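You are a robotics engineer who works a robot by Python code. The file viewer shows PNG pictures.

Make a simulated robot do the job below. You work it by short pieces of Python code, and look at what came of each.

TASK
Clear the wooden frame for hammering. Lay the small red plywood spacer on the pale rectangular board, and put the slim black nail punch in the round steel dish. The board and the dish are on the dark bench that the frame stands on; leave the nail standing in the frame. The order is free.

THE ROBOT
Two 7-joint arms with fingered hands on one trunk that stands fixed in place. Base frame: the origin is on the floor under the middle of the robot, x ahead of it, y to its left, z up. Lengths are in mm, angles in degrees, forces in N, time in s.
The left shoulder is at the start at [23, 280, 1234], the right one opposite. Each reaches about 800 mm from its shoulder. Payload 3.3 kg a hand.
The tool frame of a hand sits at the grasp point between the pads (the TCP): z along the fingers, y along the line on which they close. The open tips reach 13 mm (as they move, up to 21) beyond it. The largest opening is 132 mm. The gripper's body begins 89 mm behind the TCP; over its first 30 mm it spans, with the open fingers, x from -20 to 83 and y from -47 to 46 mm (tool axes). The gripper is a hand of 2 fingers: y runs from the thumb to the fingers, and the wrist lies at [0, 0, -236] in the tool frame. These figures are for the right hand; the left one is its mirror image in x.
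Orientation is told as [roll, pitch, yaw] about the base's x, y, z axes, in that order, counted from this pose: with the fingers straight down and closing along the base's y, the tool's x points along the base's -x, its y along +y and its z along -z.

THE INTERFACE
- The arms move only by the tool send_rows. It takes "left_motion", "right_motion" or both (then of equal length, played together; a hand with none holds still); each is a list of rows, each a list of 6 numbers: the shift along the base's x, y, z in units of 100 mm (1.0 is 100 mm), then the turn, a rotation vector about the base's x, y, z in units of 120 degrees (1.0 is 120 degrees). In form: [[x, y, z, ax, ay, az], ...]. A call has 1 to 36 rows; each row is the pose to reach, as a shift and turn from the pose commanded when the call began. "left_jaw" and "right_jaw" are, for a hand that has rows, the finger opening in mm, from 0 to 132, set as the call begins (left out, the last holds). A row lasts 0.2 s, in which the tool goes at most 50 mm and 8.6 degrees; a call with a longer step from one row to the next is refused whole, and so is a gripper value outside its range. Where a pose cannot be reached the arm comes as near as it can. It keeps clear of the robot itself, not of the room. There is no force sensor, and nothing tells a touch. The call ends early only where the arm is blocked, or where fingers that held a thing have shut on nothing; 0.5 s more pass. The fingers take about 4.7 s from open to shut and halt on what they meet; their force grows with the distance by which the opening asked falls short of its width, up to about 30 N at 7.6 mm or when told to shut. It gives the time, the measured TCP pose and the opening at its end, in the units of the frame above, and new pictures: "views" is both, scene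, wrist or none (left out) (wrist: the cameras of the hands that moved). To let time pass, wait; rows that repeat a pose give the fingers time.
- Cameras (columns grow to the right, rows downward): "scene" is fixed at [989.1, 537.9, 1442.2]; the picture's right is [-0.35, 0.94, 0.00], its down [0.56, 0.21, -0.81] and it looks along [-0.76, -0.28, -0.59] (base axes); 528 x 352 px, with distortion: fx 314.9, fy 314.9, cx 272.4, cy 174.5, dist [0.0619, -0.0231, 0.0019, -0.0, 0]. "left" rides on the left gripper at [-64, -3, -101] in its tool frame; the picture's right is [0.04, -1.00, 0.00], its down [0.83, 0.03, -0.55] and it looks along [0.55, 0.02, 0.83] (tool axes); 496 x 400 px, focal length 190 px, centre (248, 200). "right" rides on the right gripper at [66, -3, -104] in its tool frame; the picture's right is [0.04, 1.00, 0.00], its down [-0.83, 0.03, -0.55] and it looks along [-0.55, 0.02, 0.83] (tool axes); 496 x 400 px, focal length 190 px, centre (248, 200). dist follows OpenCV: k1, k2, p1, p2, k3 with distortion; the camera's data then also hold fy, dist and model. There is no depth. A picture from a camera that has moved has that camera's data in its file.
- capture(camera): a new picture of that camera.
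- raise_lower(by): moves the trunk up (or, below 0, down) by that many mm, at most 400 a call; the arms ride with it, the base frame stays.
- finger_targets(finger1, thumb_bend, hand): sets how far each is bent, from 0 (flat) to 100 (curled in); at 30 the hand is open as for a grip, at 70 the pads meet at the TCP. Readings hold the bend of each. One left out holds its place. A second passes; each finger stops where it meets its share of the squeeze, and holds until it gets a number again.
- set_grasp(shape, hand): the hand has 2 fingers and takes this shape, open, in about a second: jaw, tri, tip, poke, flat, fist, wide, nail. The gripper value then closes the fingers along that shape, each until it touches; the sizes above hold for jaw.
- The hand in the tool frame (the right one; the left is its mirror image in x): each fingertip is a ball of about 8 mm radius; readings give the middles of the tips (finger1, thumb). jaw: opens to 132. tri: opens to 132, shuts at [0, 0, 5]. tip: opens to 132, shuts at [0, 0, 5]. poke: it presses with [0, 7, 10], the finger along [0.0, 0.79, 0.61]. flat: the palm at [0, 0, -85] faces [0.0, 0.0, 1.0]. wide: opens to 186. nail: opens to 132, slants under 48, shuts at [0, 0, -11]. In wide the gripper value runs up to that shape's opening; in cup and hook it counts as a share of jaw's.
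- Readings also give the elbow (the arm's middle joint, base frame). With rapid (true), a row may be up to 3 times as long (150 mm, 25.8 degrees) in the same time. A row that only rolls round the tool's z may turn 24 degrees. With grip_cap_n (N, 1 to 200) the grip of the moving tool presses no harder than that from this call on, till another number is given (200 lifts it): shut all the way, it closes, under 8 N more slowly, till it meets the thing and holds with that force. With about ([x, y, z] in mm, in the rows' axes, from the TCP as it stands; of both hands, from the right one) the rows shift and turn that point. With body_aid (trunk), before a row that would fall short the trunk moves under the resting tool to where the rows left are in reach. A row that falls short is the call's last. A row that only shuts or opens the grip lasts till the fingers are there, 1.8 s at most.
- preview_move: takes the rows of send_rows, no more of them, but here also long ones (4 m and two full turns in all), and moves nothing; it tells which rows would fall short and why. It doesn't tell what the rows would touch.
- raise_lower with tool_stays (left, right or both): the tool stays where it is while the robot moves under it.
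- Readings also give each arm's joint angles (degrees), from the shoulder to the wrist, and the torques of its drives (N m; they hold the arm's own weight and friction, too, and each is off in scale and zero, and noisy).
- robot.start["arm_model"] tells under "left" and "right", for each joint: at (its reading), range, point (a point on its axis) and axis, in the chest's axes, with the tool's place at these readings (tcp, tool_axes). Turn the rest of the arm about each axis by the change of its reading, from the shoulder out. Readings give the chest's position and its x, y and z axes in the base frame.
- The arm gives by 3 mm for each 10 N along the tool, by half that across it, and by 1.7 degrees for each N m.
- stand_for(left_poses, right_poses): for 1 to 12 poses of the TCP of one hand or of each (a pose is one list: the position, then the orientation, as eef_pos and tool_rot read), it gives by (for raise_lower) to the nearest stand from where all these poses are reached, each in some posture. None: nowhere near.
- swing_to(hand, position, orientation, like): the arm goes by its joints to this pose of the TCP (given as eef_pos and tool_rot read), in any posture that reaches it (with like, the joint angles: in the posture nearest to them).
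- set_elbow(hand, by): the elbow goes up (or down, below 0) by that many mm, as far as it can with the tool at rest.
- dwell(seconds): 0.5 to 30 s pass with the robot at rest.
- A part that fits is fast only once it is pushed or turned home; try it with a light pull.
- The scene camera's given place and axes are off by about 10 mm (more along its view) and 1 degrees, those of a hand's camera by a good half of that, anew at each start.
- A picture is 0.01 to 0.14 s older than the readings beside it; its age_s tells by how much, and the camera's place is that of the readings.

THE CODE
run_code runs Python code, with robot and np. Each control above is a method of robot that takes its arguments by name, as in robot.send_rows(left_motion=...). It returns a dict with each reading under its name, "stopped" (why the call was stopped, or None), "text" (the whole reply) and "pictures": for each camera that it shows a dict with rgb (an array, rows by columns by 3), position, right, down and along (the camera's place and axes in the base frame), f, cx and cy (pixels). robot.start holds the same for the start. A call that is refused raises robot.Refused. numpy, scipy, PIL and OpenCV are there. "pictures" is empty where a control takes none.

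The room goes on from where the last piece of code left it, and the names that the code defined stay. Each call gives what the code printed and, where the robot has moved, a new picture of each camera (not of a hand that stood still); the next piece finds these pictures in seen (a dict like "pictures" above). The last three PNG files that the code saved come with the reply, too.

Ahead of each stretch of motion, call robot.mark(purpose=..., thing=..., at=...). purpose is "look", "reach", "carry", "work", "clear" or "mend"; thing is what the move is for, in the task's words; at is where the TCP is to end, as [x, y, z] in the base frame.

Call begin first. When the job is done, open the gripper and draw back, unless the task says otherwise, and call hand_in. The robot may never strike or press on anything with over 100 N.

Request:
begin()

```text
The code runs in /workdir/runs/start0.
time: 0.0
left_eef_pos: [231.7, 259.1, 1183.4]
left_tool_rot: [-0.1, 0.1, 0.0]
left_width: 131.8
left_shape: jaw
left_bend: [30.0, 30.0]
left_fingertips: [[0.5, 74.7, 5.3], [0.2, -75.2, 4.9]]
left_joint angles: [-3.0, 146.4, 49.2, 131.6, -56.7, 60.2, -89.6]
left_joint torques: [4.55, 3.0, 2.18, -3.69, 0.0, -0.05, 0.01]
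left_elbow: [60.6, 422.8, 1485.3]
right_eef_pos: [281.2, 39.5, 1239.8]
right_tool_rot: [-0.1, 0.1, -0.1]
right_width: 132.2
right_shape: jaw
right_bend: [30.0, 30.0]
right_fingertips: [[-0.5, 73.9, 5.9], [0.3, -73.3, 5.5]]
right_joint angles: [166.6, -17.6, -133.0, 76.6, 6.7, 80.7, 146.0]
right_joint torques: [6.87, 7.72, 0.07, -4.88, 0.02, -0.06, -0.15]
right_elbow: [109.2, -170.7, 1493.1]
trunk travel left (down, up): [-515.0, 246.0]
chest position: [6.2, 2.4, 1232.5]
chest axes: [[0.9998, 0.0, -0.0186], [0.0, 1.0, -0.0016], [0.0186, 0.0016, 0.9998]]
at 0 s; pictures: scene, right, left
```

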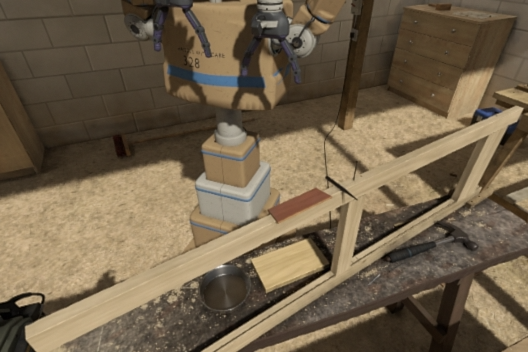

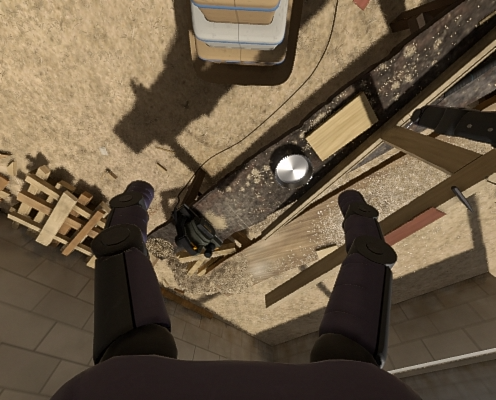

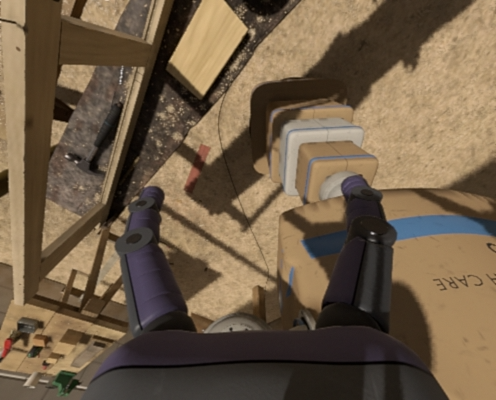

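```python
import cv2, json
from PIL import Image
S=robot.start
print(S.keys())
for k,p in S['pictures'].items():
    print(k,{a:(b if a!='rgb' else b.shape) for a,b in p.items()})
print(S['arm_model'])
def up(p,name,box=None,s=3):
    im=Image.fromarray(p['rgb'] if isinstance(p,dict) else p)
    if box: im=im.crop(box)
    im=im.resize((im.width*s,im.height*s),Image.LANCZOS); im.save(name)
up(S['pictures']['scene'],'a.png')
up(S['pictures']['right'],'b.png')
up(S['pictures']['left'],'c.png')
```

```text
dict_keys(['stopped', 'text', 'time', 'left_eef_pos', 'left_tool_rot', 'left_width', 'left_shape', 'left_bend', 'left_fingertips', 'left_joint angles', 'left_joint torques', 'left_elbow', 'right_eef_pos', 'right_tool_rot', 'right_width', 'right_shape', 'right_bend', 'right_fingertips', 'right_joint angles', 'right_joint torques', 'right_elbow', 'trunk travel left (down, up)', 'chest position', 'chest axes', 'pictures', 'arm_model'])
scene {'position': array([ 989.1,  537.9, 1442.2]), 'right': array([-0.3469,  0.9379,  0.    ]), 'down': array([ 0.5562,  0.2057, -0.8052]), 'along': array([-0.7552, -0.2793, -0.593 ]), 'f': 314.9, 'cx': 272.4, 'cy': 174.5, 'fy': 314.9, 'dist': array([ 0.0619, -0.0231,  0.0019, -0.    ,  0.    ]), 'model': 'radial', 'age_s': 0.041, 'rgb': (352, 528, 3)}
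right {'position': array([ 215.4,   35. , 1343.3]), 'right': array([-4.050e-02,  9.992e-01, -8.000e-04]), 'down': array([0.8327, 0.0342, 0.5528]), 'along': array([ 0.5524,  0.0216, -0.8333]), 'f': 189.7, 'cx': 248.0, 'cy': 200.0, 'age_s': 0.04, 'rgb': (400, 496, 3)}
left {'position': array([ 293.2,  257.7, 1286.3]), 'right': array([-4.070e-02, -9.992e-01,  5.000e-04]), 'down': array([-0.8324,  0.0341,  0.553 ]), 'along': array([-0.5526,  0.022 , -0.8332]), 'f': 189.7, 'cx': 248.0, 'cy': 200.0, 'age_s': 0.048, 'rgb': (400, 496, 3)}
{'left': {'at': [-3.04, 146.38, 49.17, 131.55, -56.71, 60.25, -89.64], 'range': [[-66.0, 170.0], [-23.0, 147.0], [-147.0, 147.0], [2.0, 144.0], [-84.0, 84.0], [-115.0, 115.0], [-172.0, 172.0]], 'point': [[17.4, 212.2, 1.2], [17.4, 278.3, 1.3], [21.1, 326.5, 74.1], [48.9, 421.3, 254.6], [156.8, 255.2, 227.1], [218.9, 254.8, 193.1], [220.0, 254.9, 138.2]], 'axis': [[0.0, -1.0, -0.0016], [0.9987, 0.0001, -0.051], [-0.0424, -0.5524, -0.8325], [0.7372, 0.5451, -0.3993], [-0.4791, 0.0049, -0.8778], [0.0062, 1.0, 0.0022], [-0.0197, -0.002, 0.9998]], 'slides': [False, False, False, False, False, False, False], 'tcp': [223.6, 255.3, -43.2], 'tool_axes': [[-0.9998, -0.0001, -0.0197], [-0.0001, 1.0, 0.002], [0.0197, 0.002, -0.9998]]}, 'right': {'at': [166.61, -17.61, -133.02, 76.6, 6.68, 80.74, 146.02], 'range': [[-66.0, 170.0], [-23.0, 147.0], [-147.0, 147.0], [2.0, 144.0], [-84.0, 84.0], [-115.0, 115.0], [-172.0, 172.0]], 'point': [[17.4, -216.1, 0.6], [17.4, -282.2, 0.5], [36.5, -255.9, 81.6], [98.5, -174.8, 260.3], [228.7, -22.9, 259.4], [267.9, 35.1, 248.9], [269.0, 35.2, 193.9]], 'axis': [[0.0, -1.0, -0.0016], [0.9733, 0.0004, -0.2295], [0.2188, 0.301, 0.9282], [-0.759, 0.6503, -0.032], [0.0707, 0.1312, 0.9888], [-0.8291, 0.5589, -0.0149], [0.0194,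 0.0022, -0.9998]], 'slides': [False, False, False, False, False, False, False], 'tcp': [272.5, 35.6, 12.6], 'tool_axes': [[-0.9998, 0.0001, -0.0194], [0.0, 1.0, 0.0022], [0.0194, 0.0022, -0.9998]]}}
at 0 s; pictures: a.png, b.png, c.png
```

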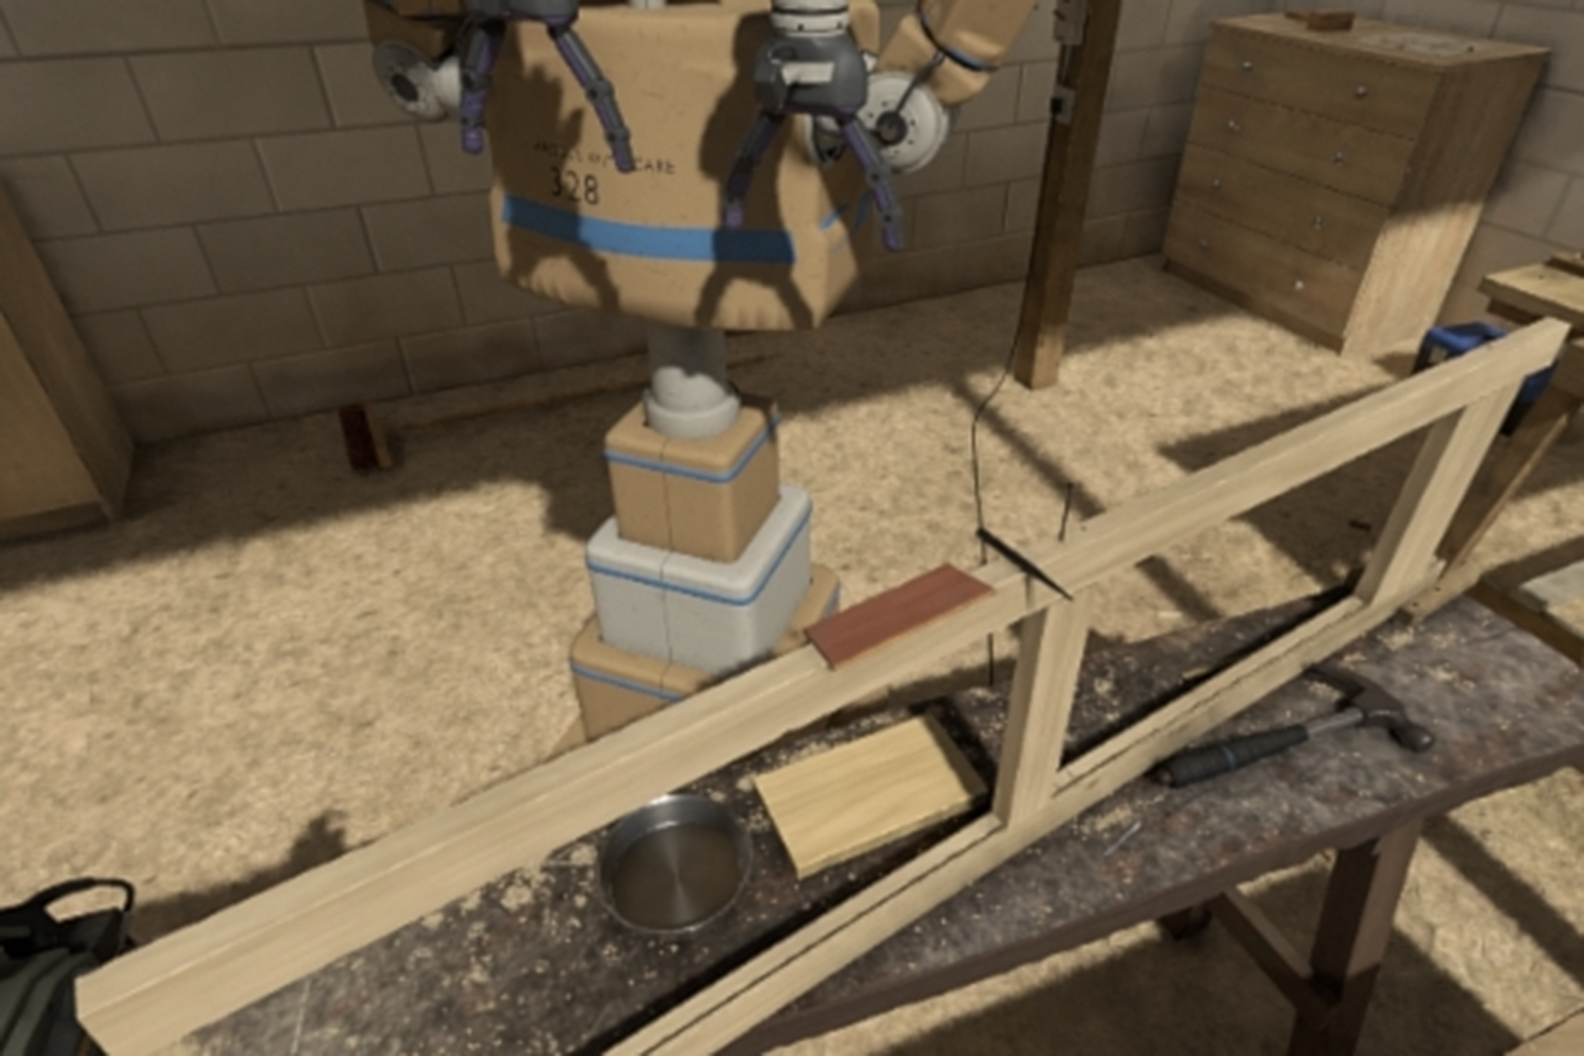

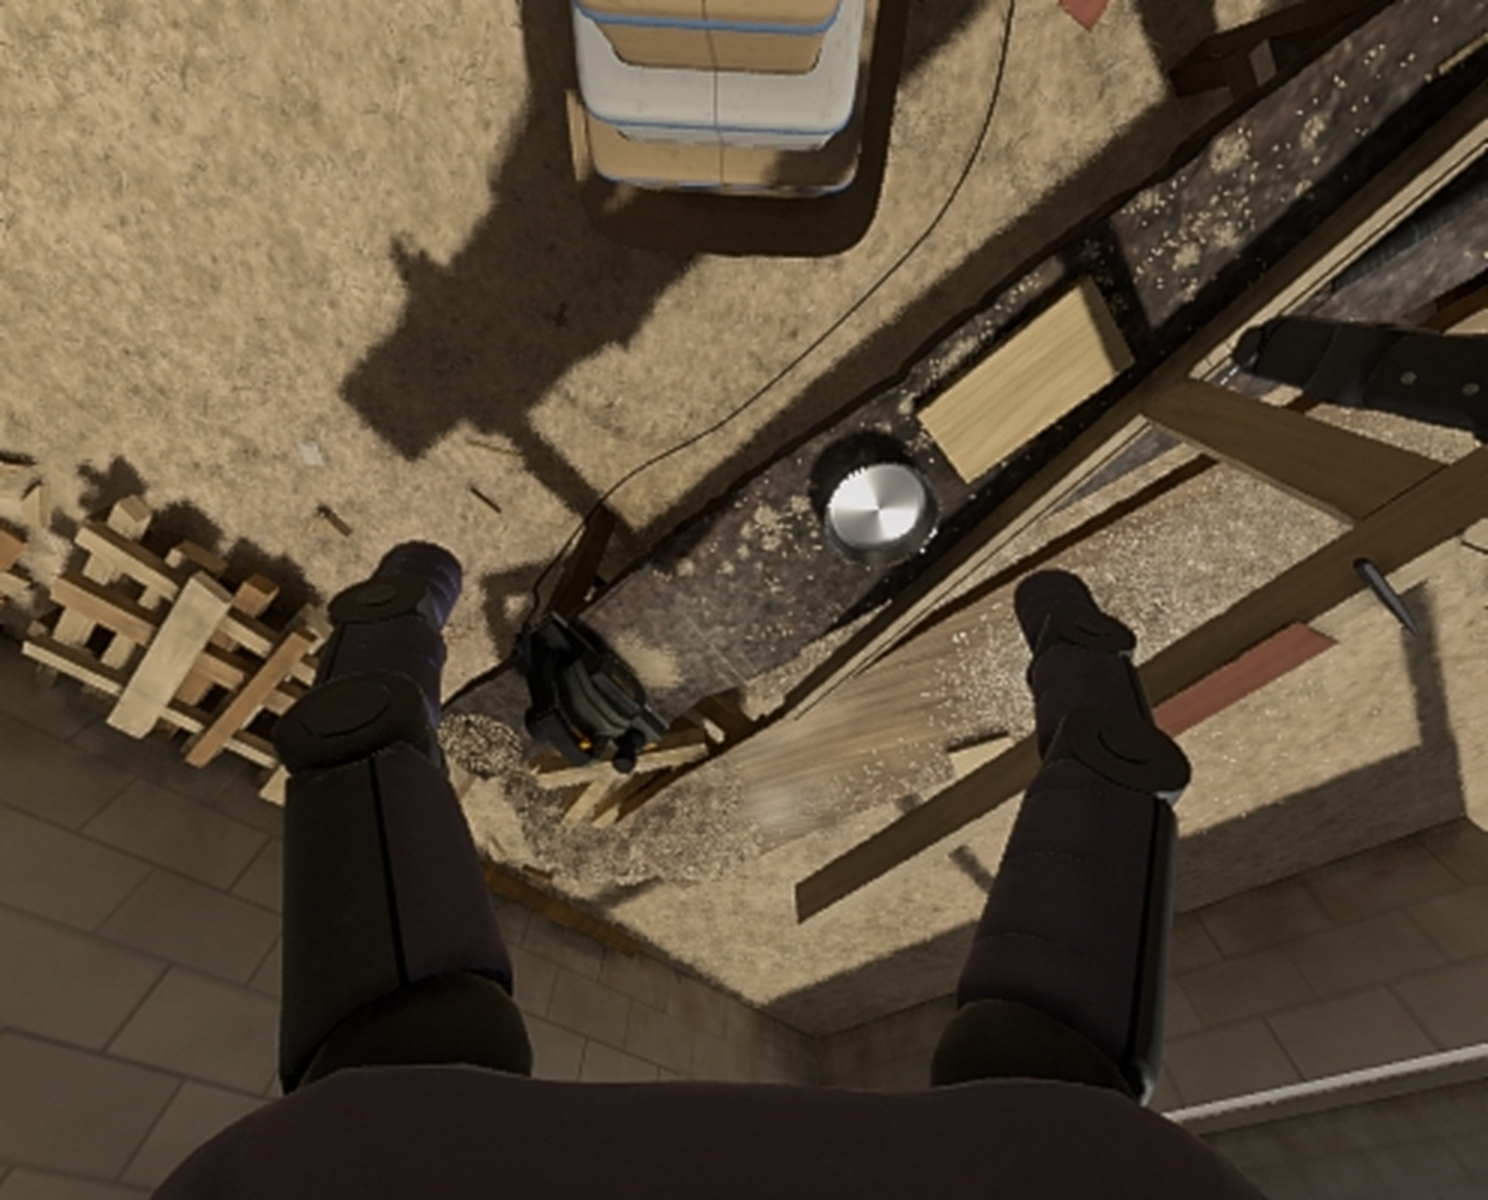

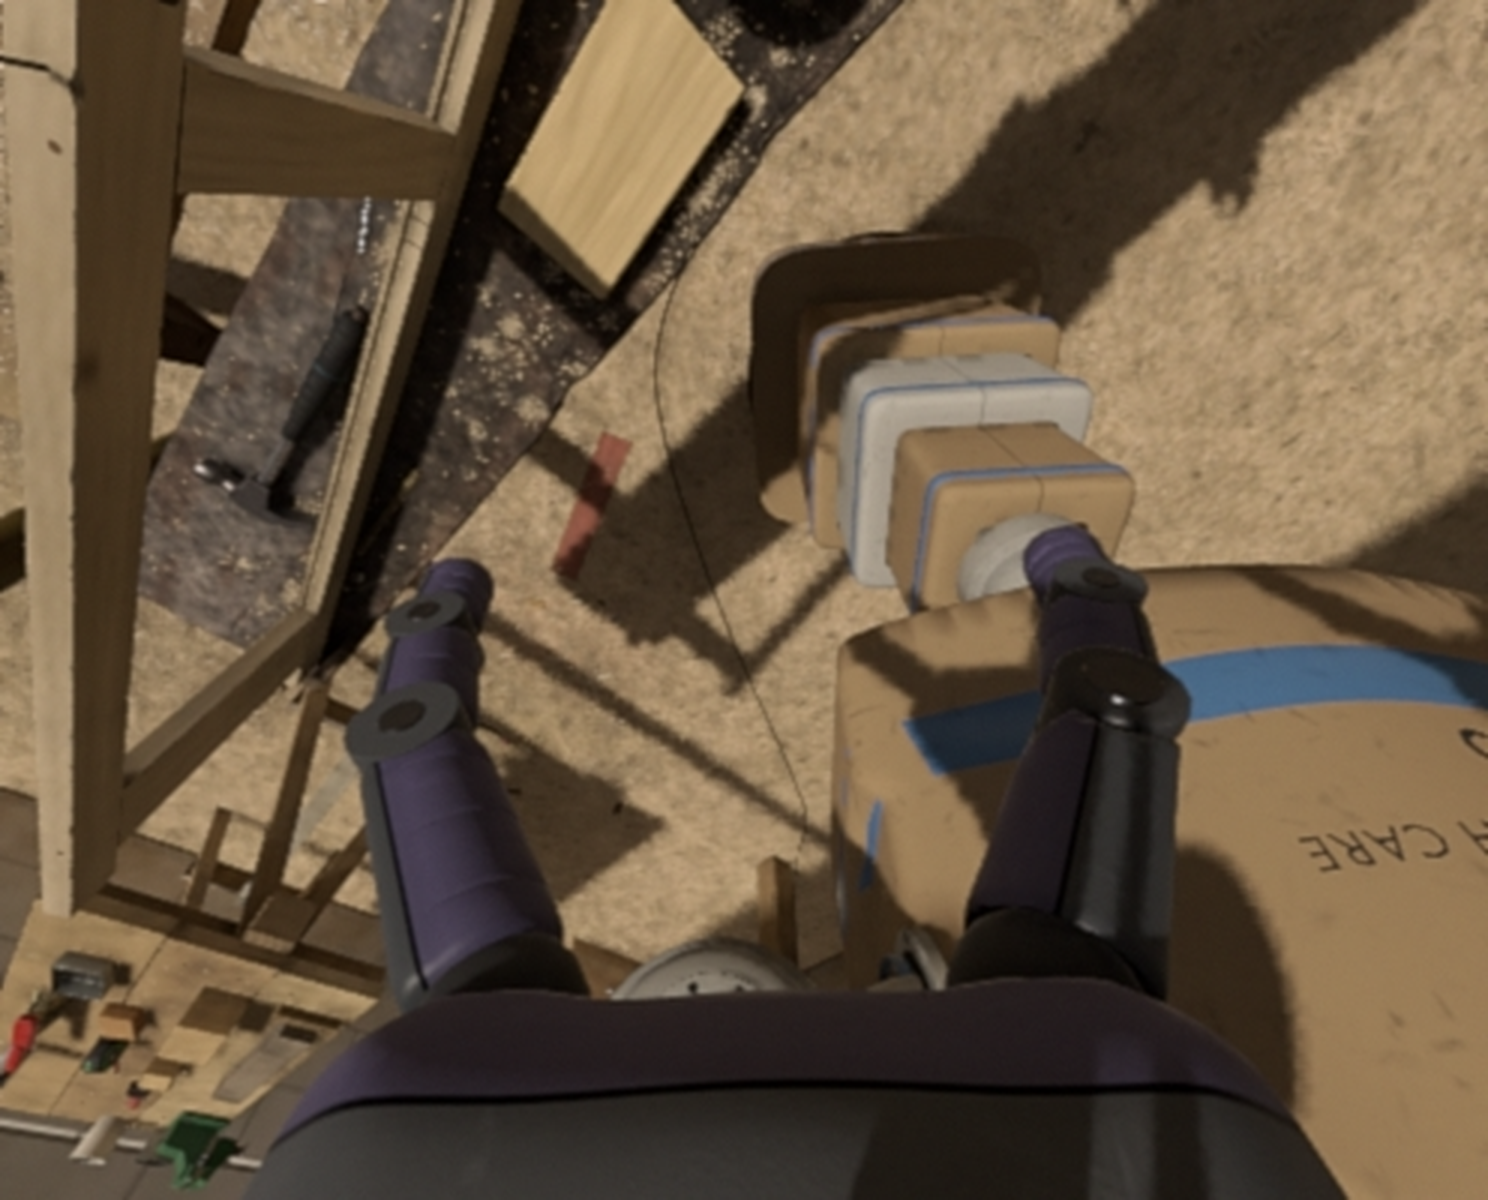

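```python
from PIL import ImageDraw
def zoom(p,name,box,s=8,step=10):
    arr=p['rgb'] if isinstance(p,dict) else p
    im=Image.fromarray(arr).crop(box)
    im=im.resize((im.width*s,im.height*s),Image.BICUBIC)
    d=ImageDraw.Draw(im)
    for x in range((box[0]+step-1)//step*step,box[2],step):
        X=(x-box[0]+.5)*s; d.line([(X,0),(X,8)],fill=(0,255,255)); d.text((X+2,8),str(x),fill=(0,255,255))
    for y in range((box[1]+step-1)//step*step,box[3],step):
        Y=(y-box[1]+.5)*s; d.line([(0,Y),(8,Y)],fill=(0,255,255)); d.text((10,Y-4),str(y),fill=(0,255,255))
    im.save(name)
P0=S['pictures']
zoom(P0['scene'],'a.png',(255,150,375,235),12)
zoom(P0['right'],'b.png',(376,160,496,260),12)
zoom(P0['scene'],'c.png',(190,225,350,320),9)
```

```text
at 0 s; pictures: a.png, b.png, c.png
```

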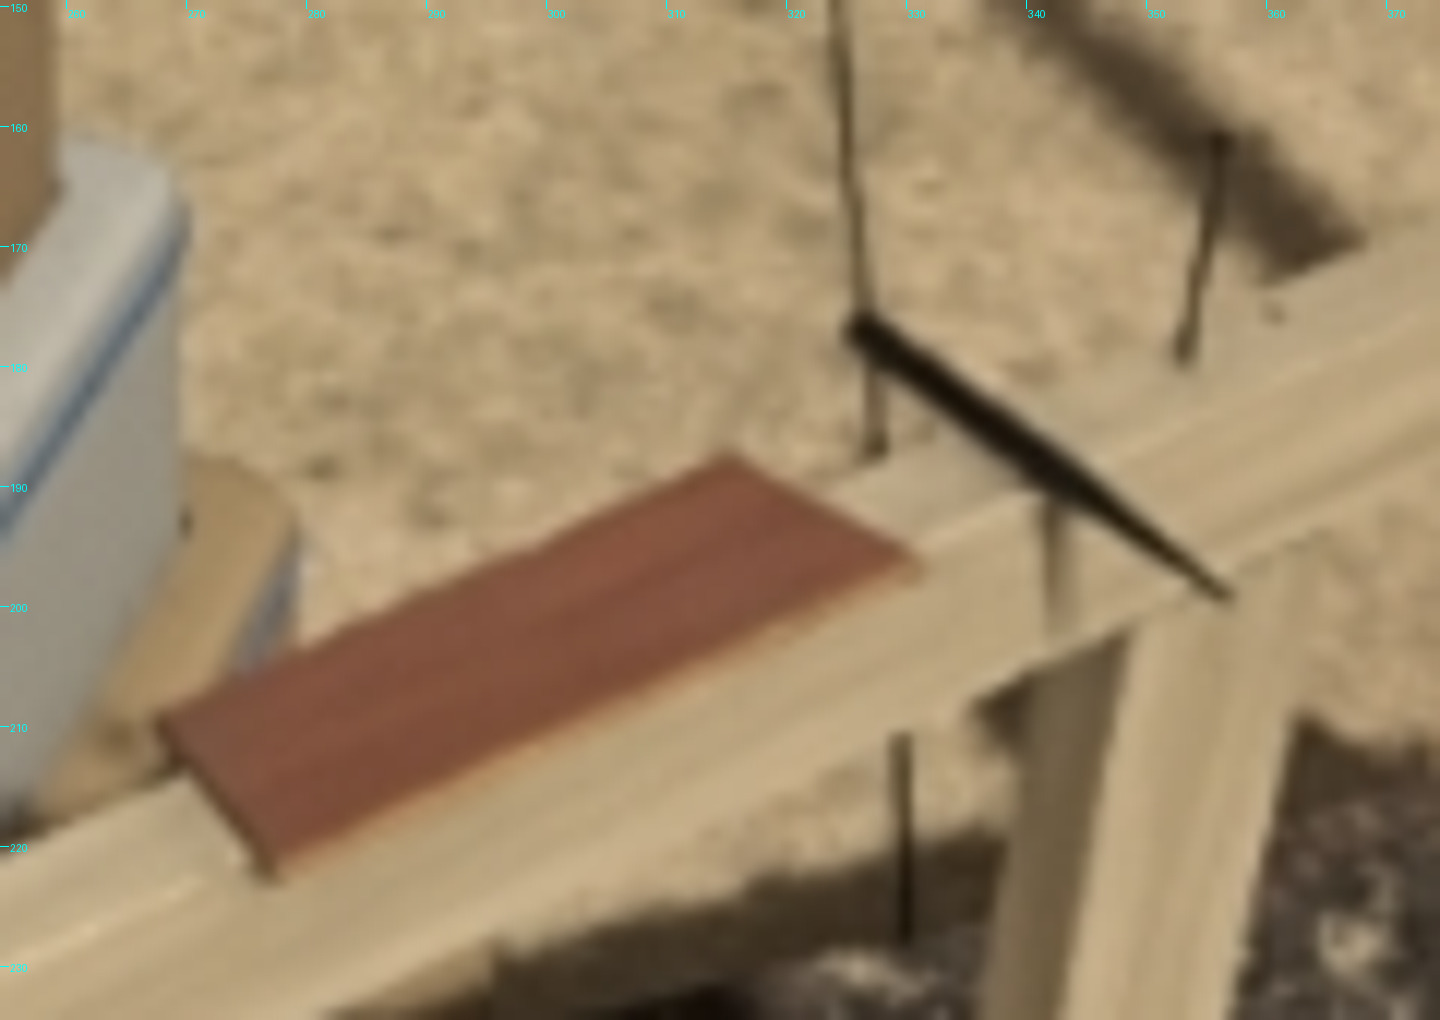

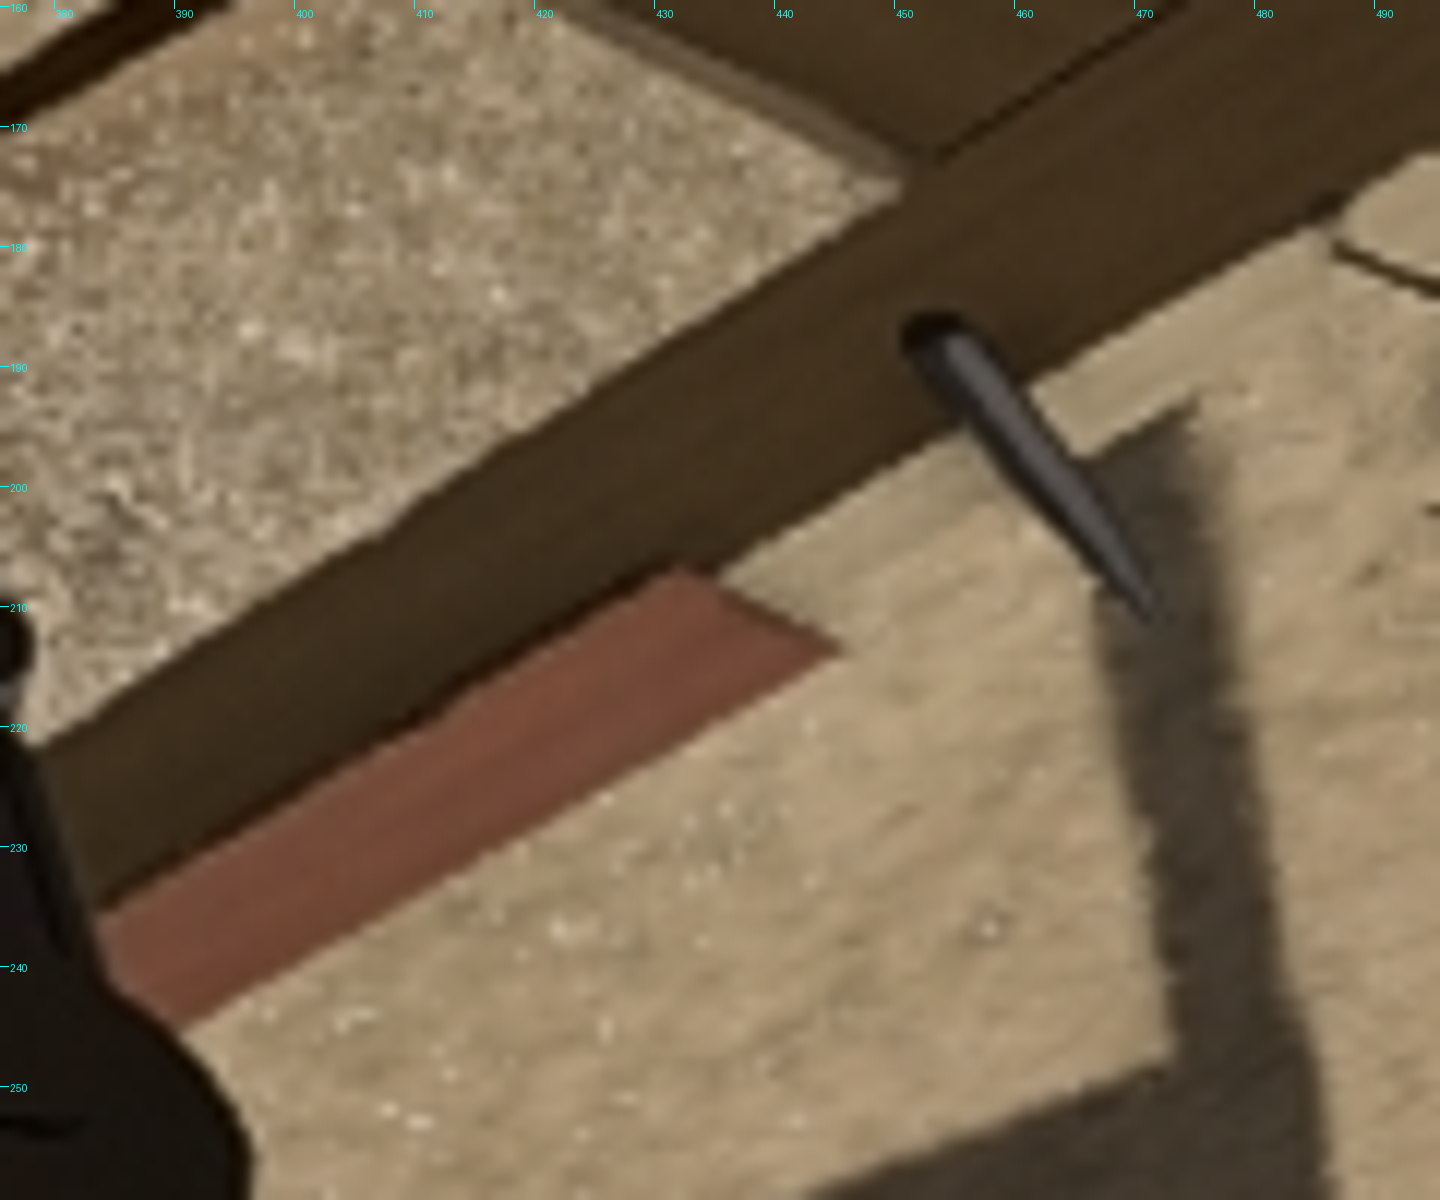

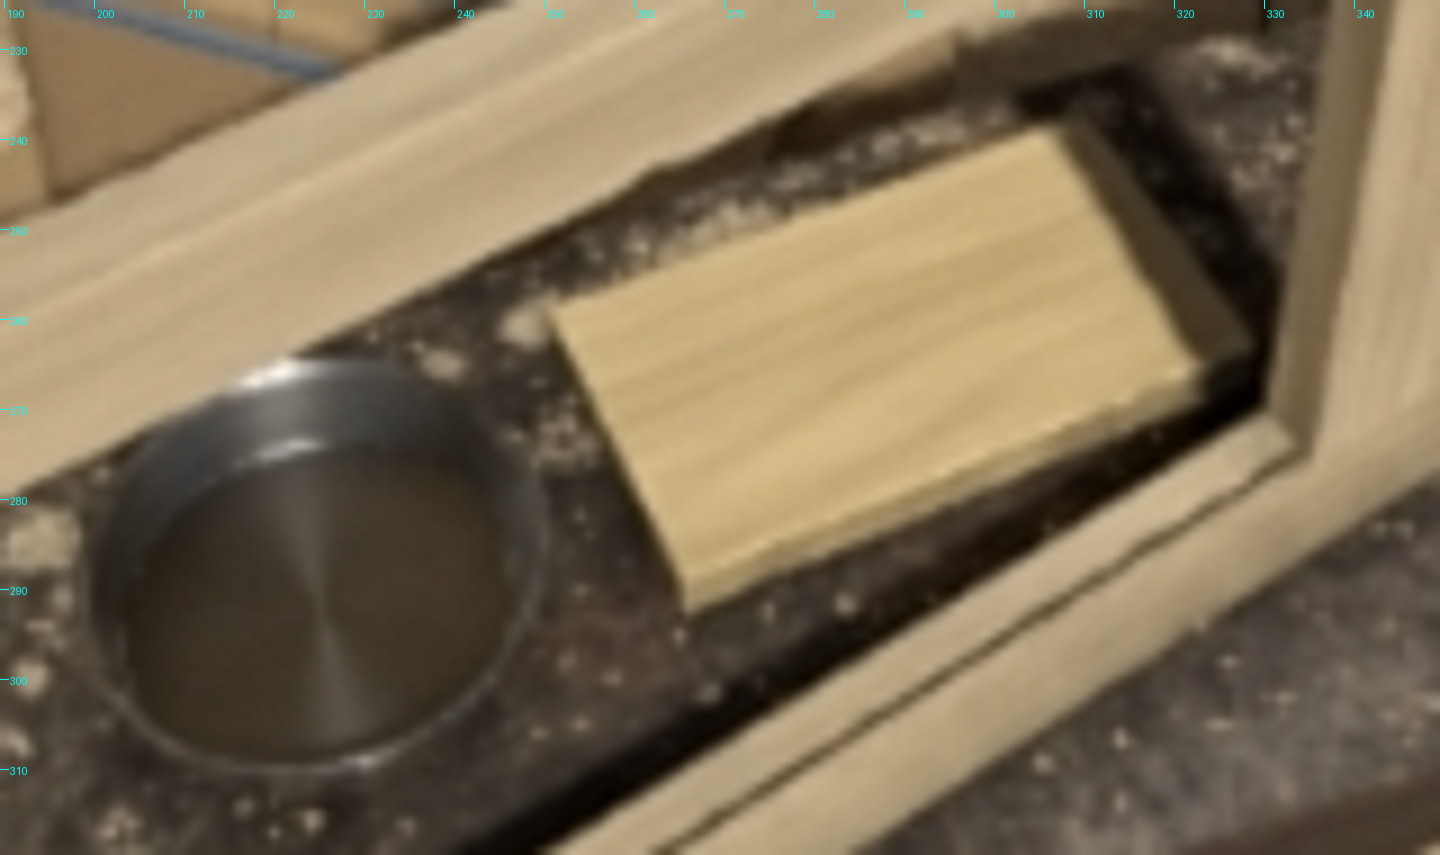

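```python
zoom(P0['right'],'a.png',(260,80,400,200),10)
zoom(P0['left'],'b.png',(140,0,300,110),9)
zoom(P0['left'],'c.png',(0,0,160,110),9)
```

```text
at 0 s; pictures: a.png, b.png, c.png
```

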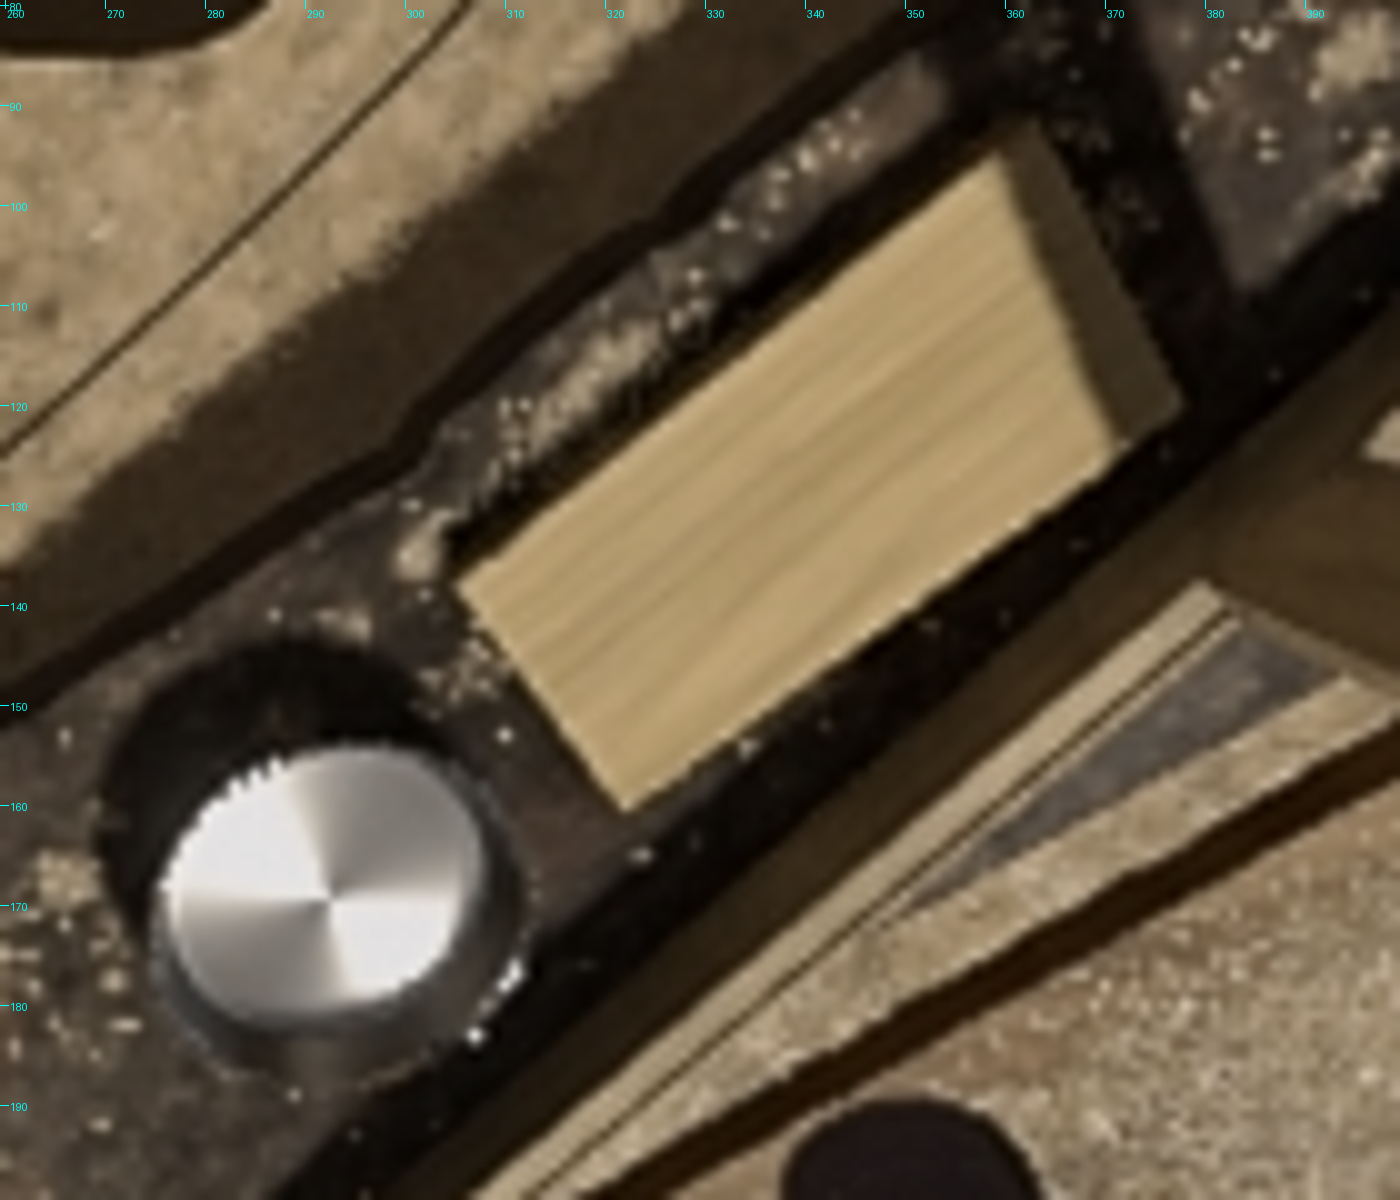

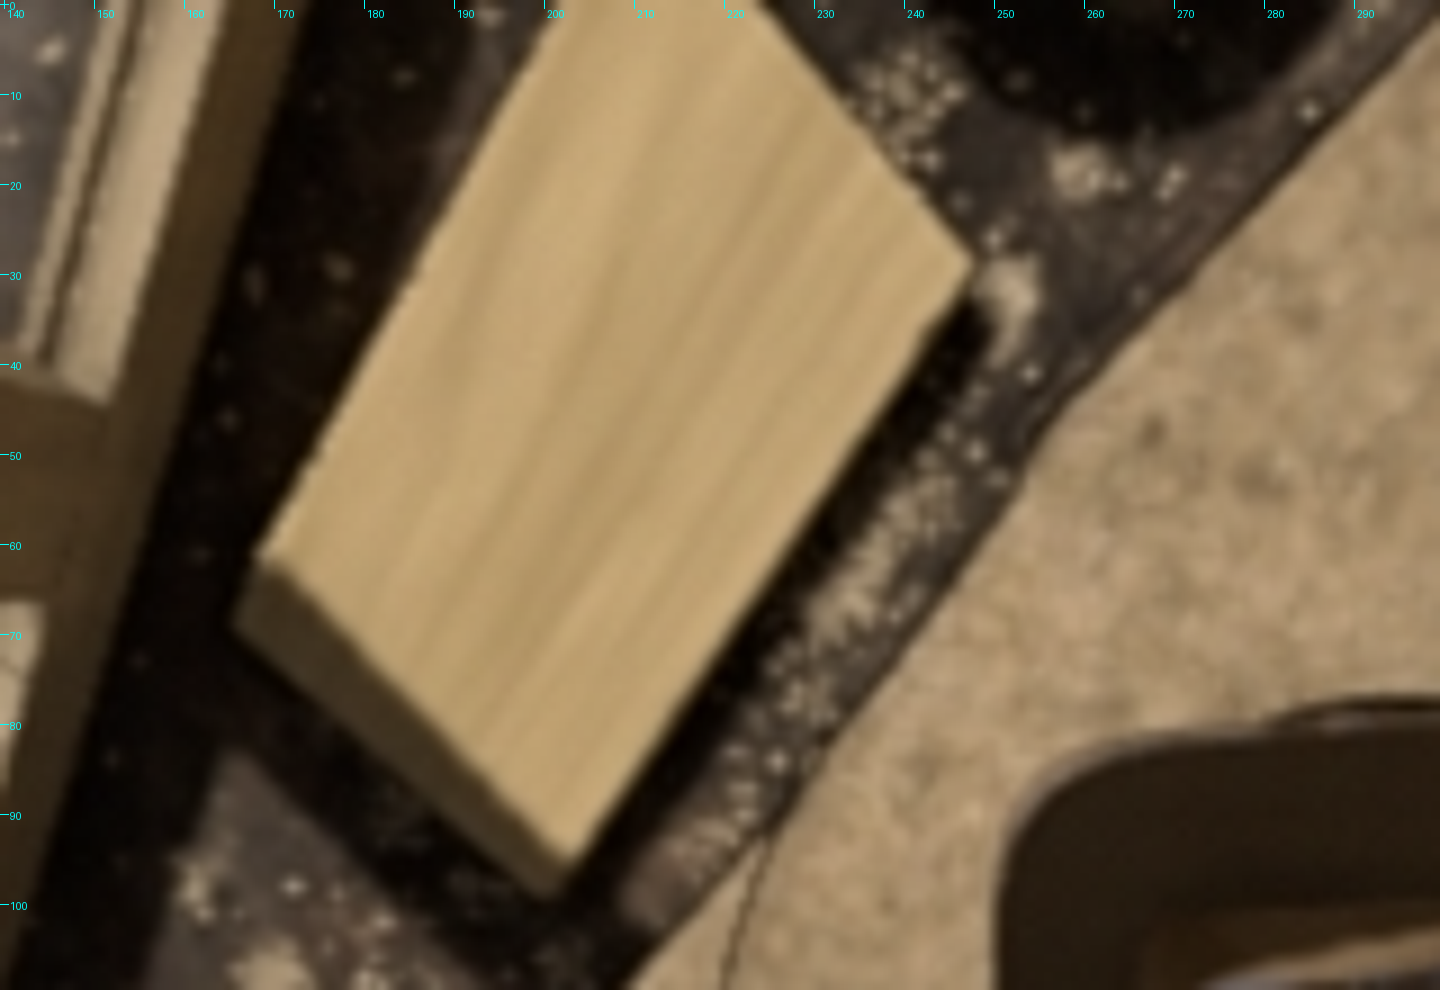

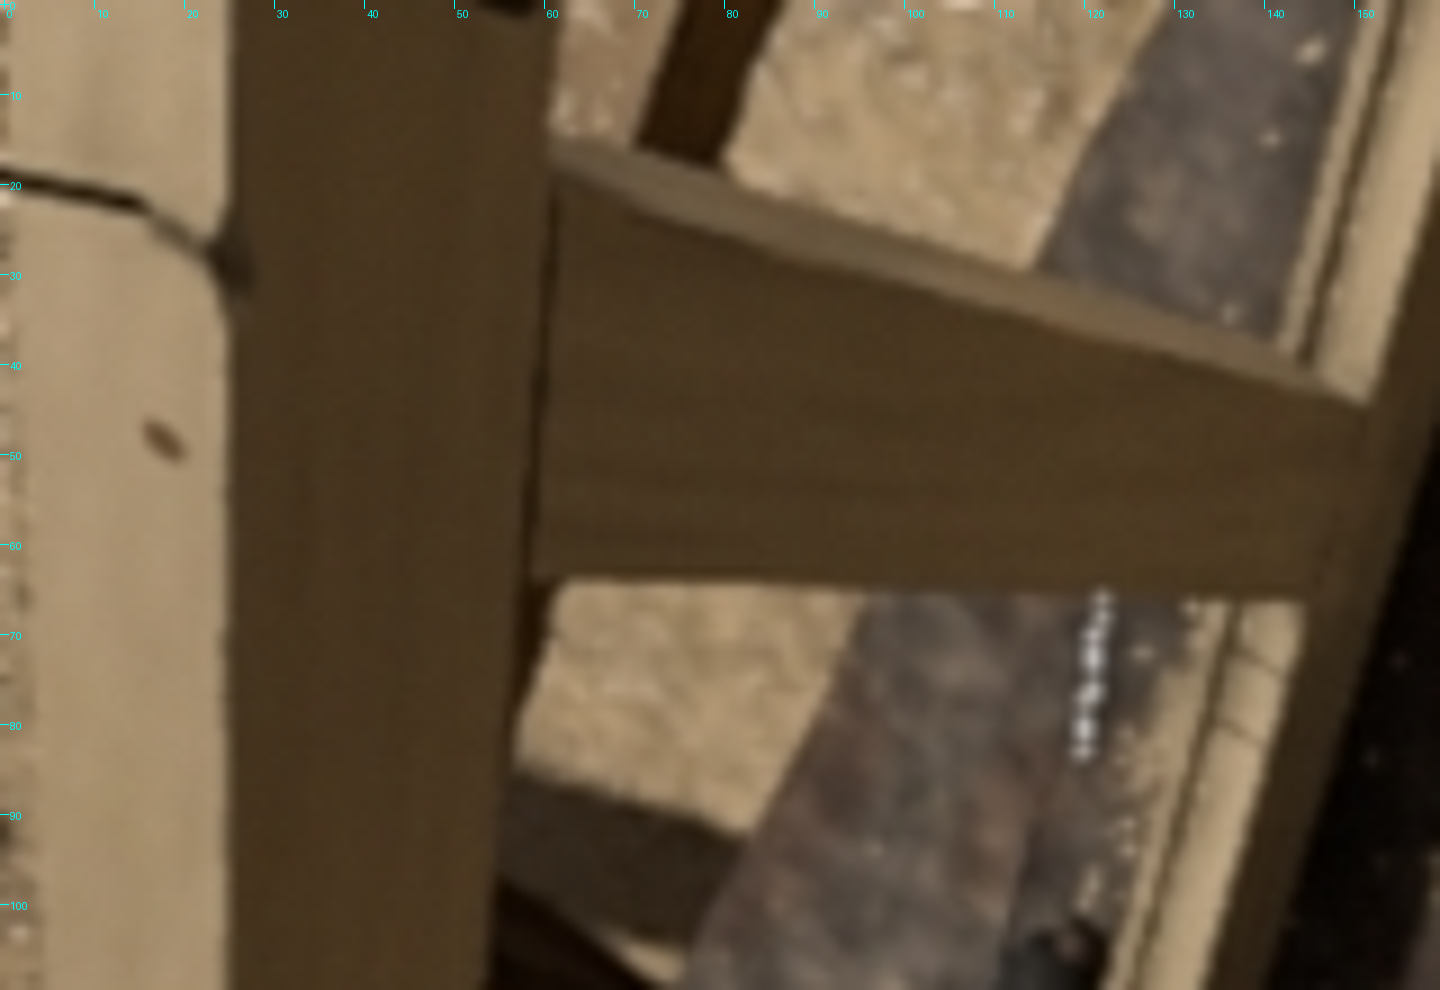

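```python
from scipy.spatial.transform import Rotation as Rot
from scipy.optimize import least_squares
np.set_printoptions(precision=1,suppress=True,linewidth=160)
def camR(p): return np.array([p['right'],p['down'],p['along']],float).T
def ray(p,uv):
    if 'dist' in p:
        K=np.array([[p['f'],0,p['cx']],[0,p['fy'],p['cy']],[0,0,1]])
        x,y=cv2.undistortPoints(np.array([[uv]],float),K,np.array(p['dist']))[0,0]
    else: x,y=(uv[0]-p['cx'])/p['f'],(uv[1]-p['cy'])/p['f']
    d=camR(p)@np.array([x,y,1.]); return np.array(p['position'],float),d/np.linalg.norm(d)
def proj(p,X):
    c=camR(p).T@(np.array(X,float)-p['position']); x,y=c[0]/c[2],c[1]/c[2]
    if 'dist' in p:
        k1,k2,p1,p2,k3=p['dist']; r=x*x+y*y; m=1+k1*r+k2*r*r+k3*r**3
        x,y=x*m+2*p1*x*y+p2*(r+2*x*x),y*m+p1*(r+2*y*y)+2*p2*x*y
    return np.array([p['cx']+p['f']*x,p['cy']+p['f']*y])
def tri(obs):
    A=np.zeros((3,3));b=np.zeros(3);R=[ray(p,uv) for p,uv in obs]
    for o,d in R:
        M=np.eye(3)-np.outer(d,d);A+=M;b+=M@o
    X=np.linalg.solve(A,b)
    return X,[round(float(np.linalg.norm(np.cross(X-o,d))),1) for o,d in R]
def onz(p,uv,z):
    o,d=ray(p,uv); return o+d*(z-o[2])/d[2]
R0=np.diag([-1.,1,-1])
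def toolR(rpy): return Rot.from_euler('xyz',rpy,degrees=True).as_matrix()@R0
OBS={'sp_nb':{'scene':(315.3,187.2),'right':(432.2,206.75)},
'sp_fb':{'scene':(331.0,195.75),'right':(445.9,213.8)},
'p_head':{'scene':(326.0,176.8),'right':(453.0,187.2)},
'p_tip':{'scene':(357.2,199.5),'right':(471.75,211.0)},
'nail':{'scene':(353.1,179.7),'right':(486.9,180.2),'left':(15.4,22.5)},
'knot':{'scene':(360.6,175.6),'left':(17.8,48.6)},
'A':{'scene':(250.6,258.9),'right':(305.0,138.2),'left':(247.8,28.6)},
'B':{'scene':(308.9,237.6),'right':(362.8,91.3),'left':(200.6,99.2)},
'C':{'scene':(328.4,262.3),'right':(378.0,120.0),'left':(165.1,69.3)},
'D':{'scene':(265.6,288.9),'right':(322.0,160.7)},
'dish':{'scene':(224.8,291.2),'right':(292.5,169.7)}}
for k,o in OBS.items(): print(k,*tri([(P0[c],uv) for c,uv in o.items()]))
for h in('left','right'):
    for t in S[h+'_fingertips']:
        X=np.array(S[h+'_eef_pos'])+toolR(S[h+'_tool_rot'])@np.array(t)
        print(h,X,proj(P0['scene'],X),proj(P0[h],X), proj(P0['right'],X))
zoom(P0['scene'],'a.png',(140,0,320,100),8)
zoom(P0['right'],'b.png',(90,160,400,280),5)
zoom(P0['left'],'c.png',(100,160,410,280),5)
```

```text
sp_nb [ 440.7  440.4 1006.4] [4.2, 4.2]
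sp_fb [ 457.6  479.5 1007.3] [5.0, 5.0]
p_head [ 391.9  454.2 1005.5] [5.0, 5.0]
p_tip [ 448.4  533.1 1005.9] [5.0, 5.0]
nail [364.6 515.3 998.6] [9.2, 10.8, 12.6]
knot [333.3 529.8 989.3] [7.4, 7.4]
A [399.3 251.3 630.3] [5.2, 5.4, 8.3]
B [243.6 403.7 631.2] [9.3, 6.7, 8.7]
C [324.7 488.  635.2] [9.6, 7.4, 11.2]
D [487.9 334.2 636.8] [2.4, 2.4]
dish [532.6 226.2 632.8] [2.3, 2.3]
left [ 231.2  333.8 1178. ] [301.2  73.6] [137.4 191.4] [617.7 115.6]
left [ 231.5  183.9 1178.6] [245.9  66.6] [366.3 183.4] [436.3 107.8]
right [ 281.8  113.4 1233.8] [209.8  46.4] [358.8 196.3] [358.8 196.3]
right [ 280.8  -33.8 1234.4] [158.9  40.1] [140.1 187.7] [140.1 187.7]
at 0 s; pictures: a.png, b.png, c.png
```

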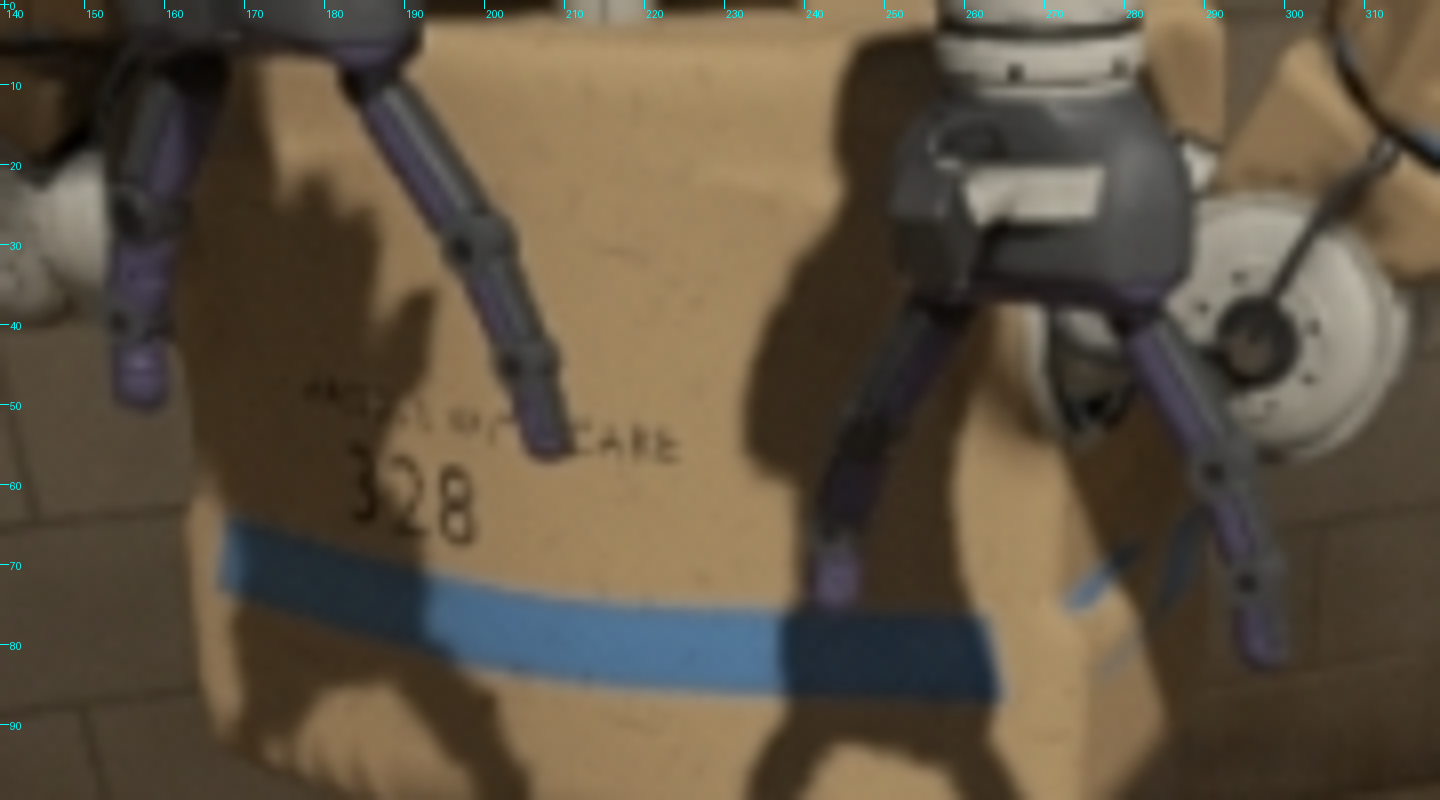

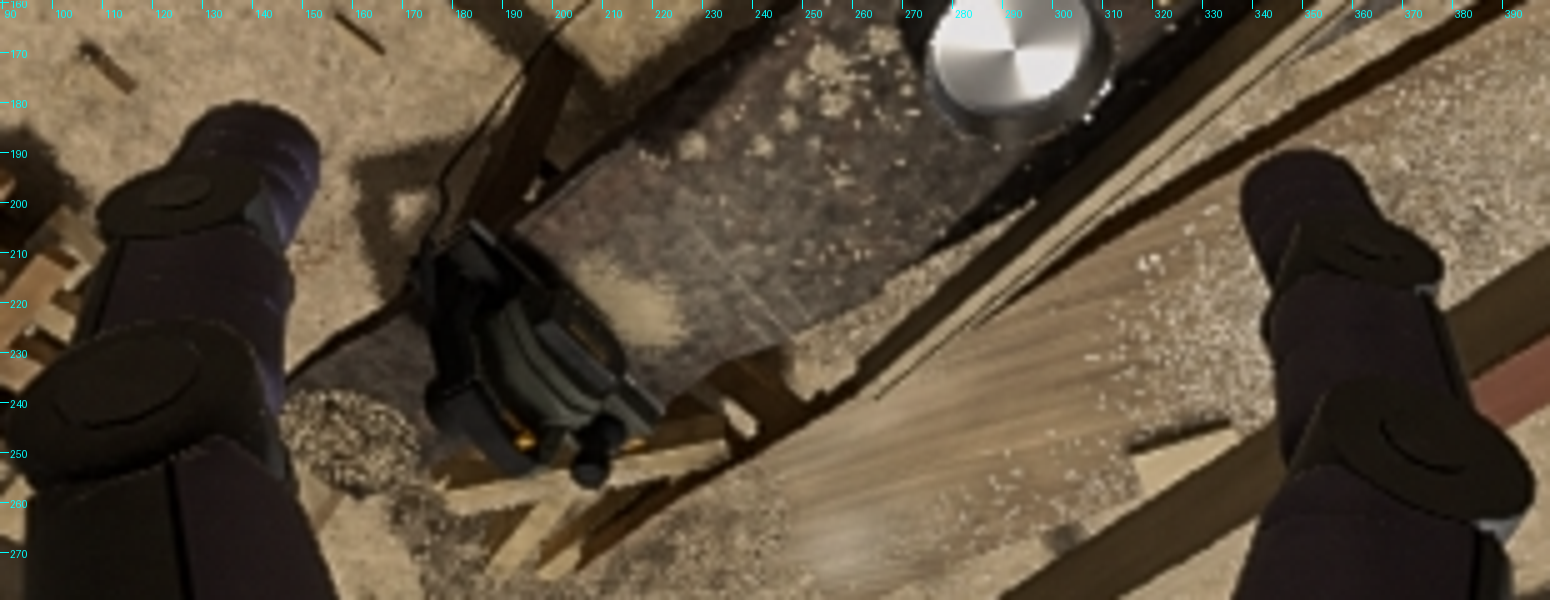

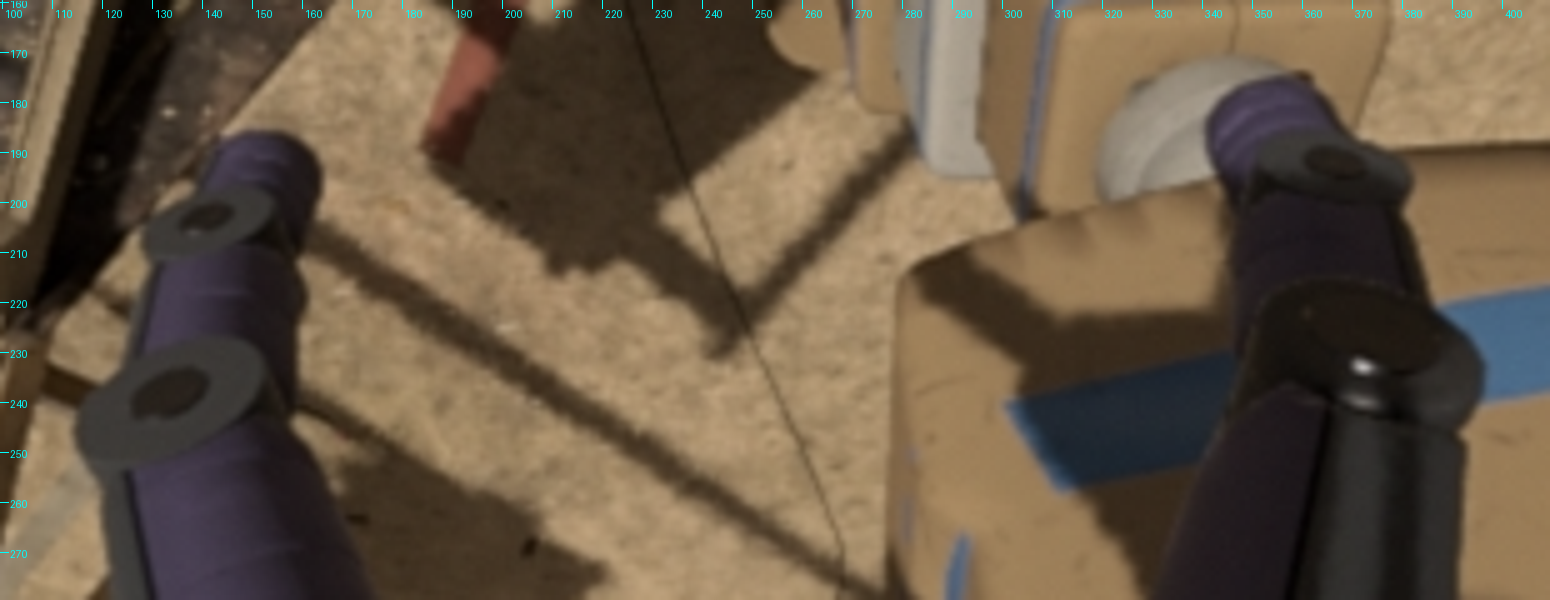

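```python
g=lambda p,gam=0.55:(255*(p['rgb']/255.)**gam).astype(np.uint8)
zoom(g(P0['right']),'a.png',(380,60,496,180),10)
zoom(P0['scene'],'b.png',(370,90,528,280),7)
zoom(P0['left'],'c.png',(0,90,160,320),6)
```

```text
at 0 s; pictures: a.png, b.png, c.png
```

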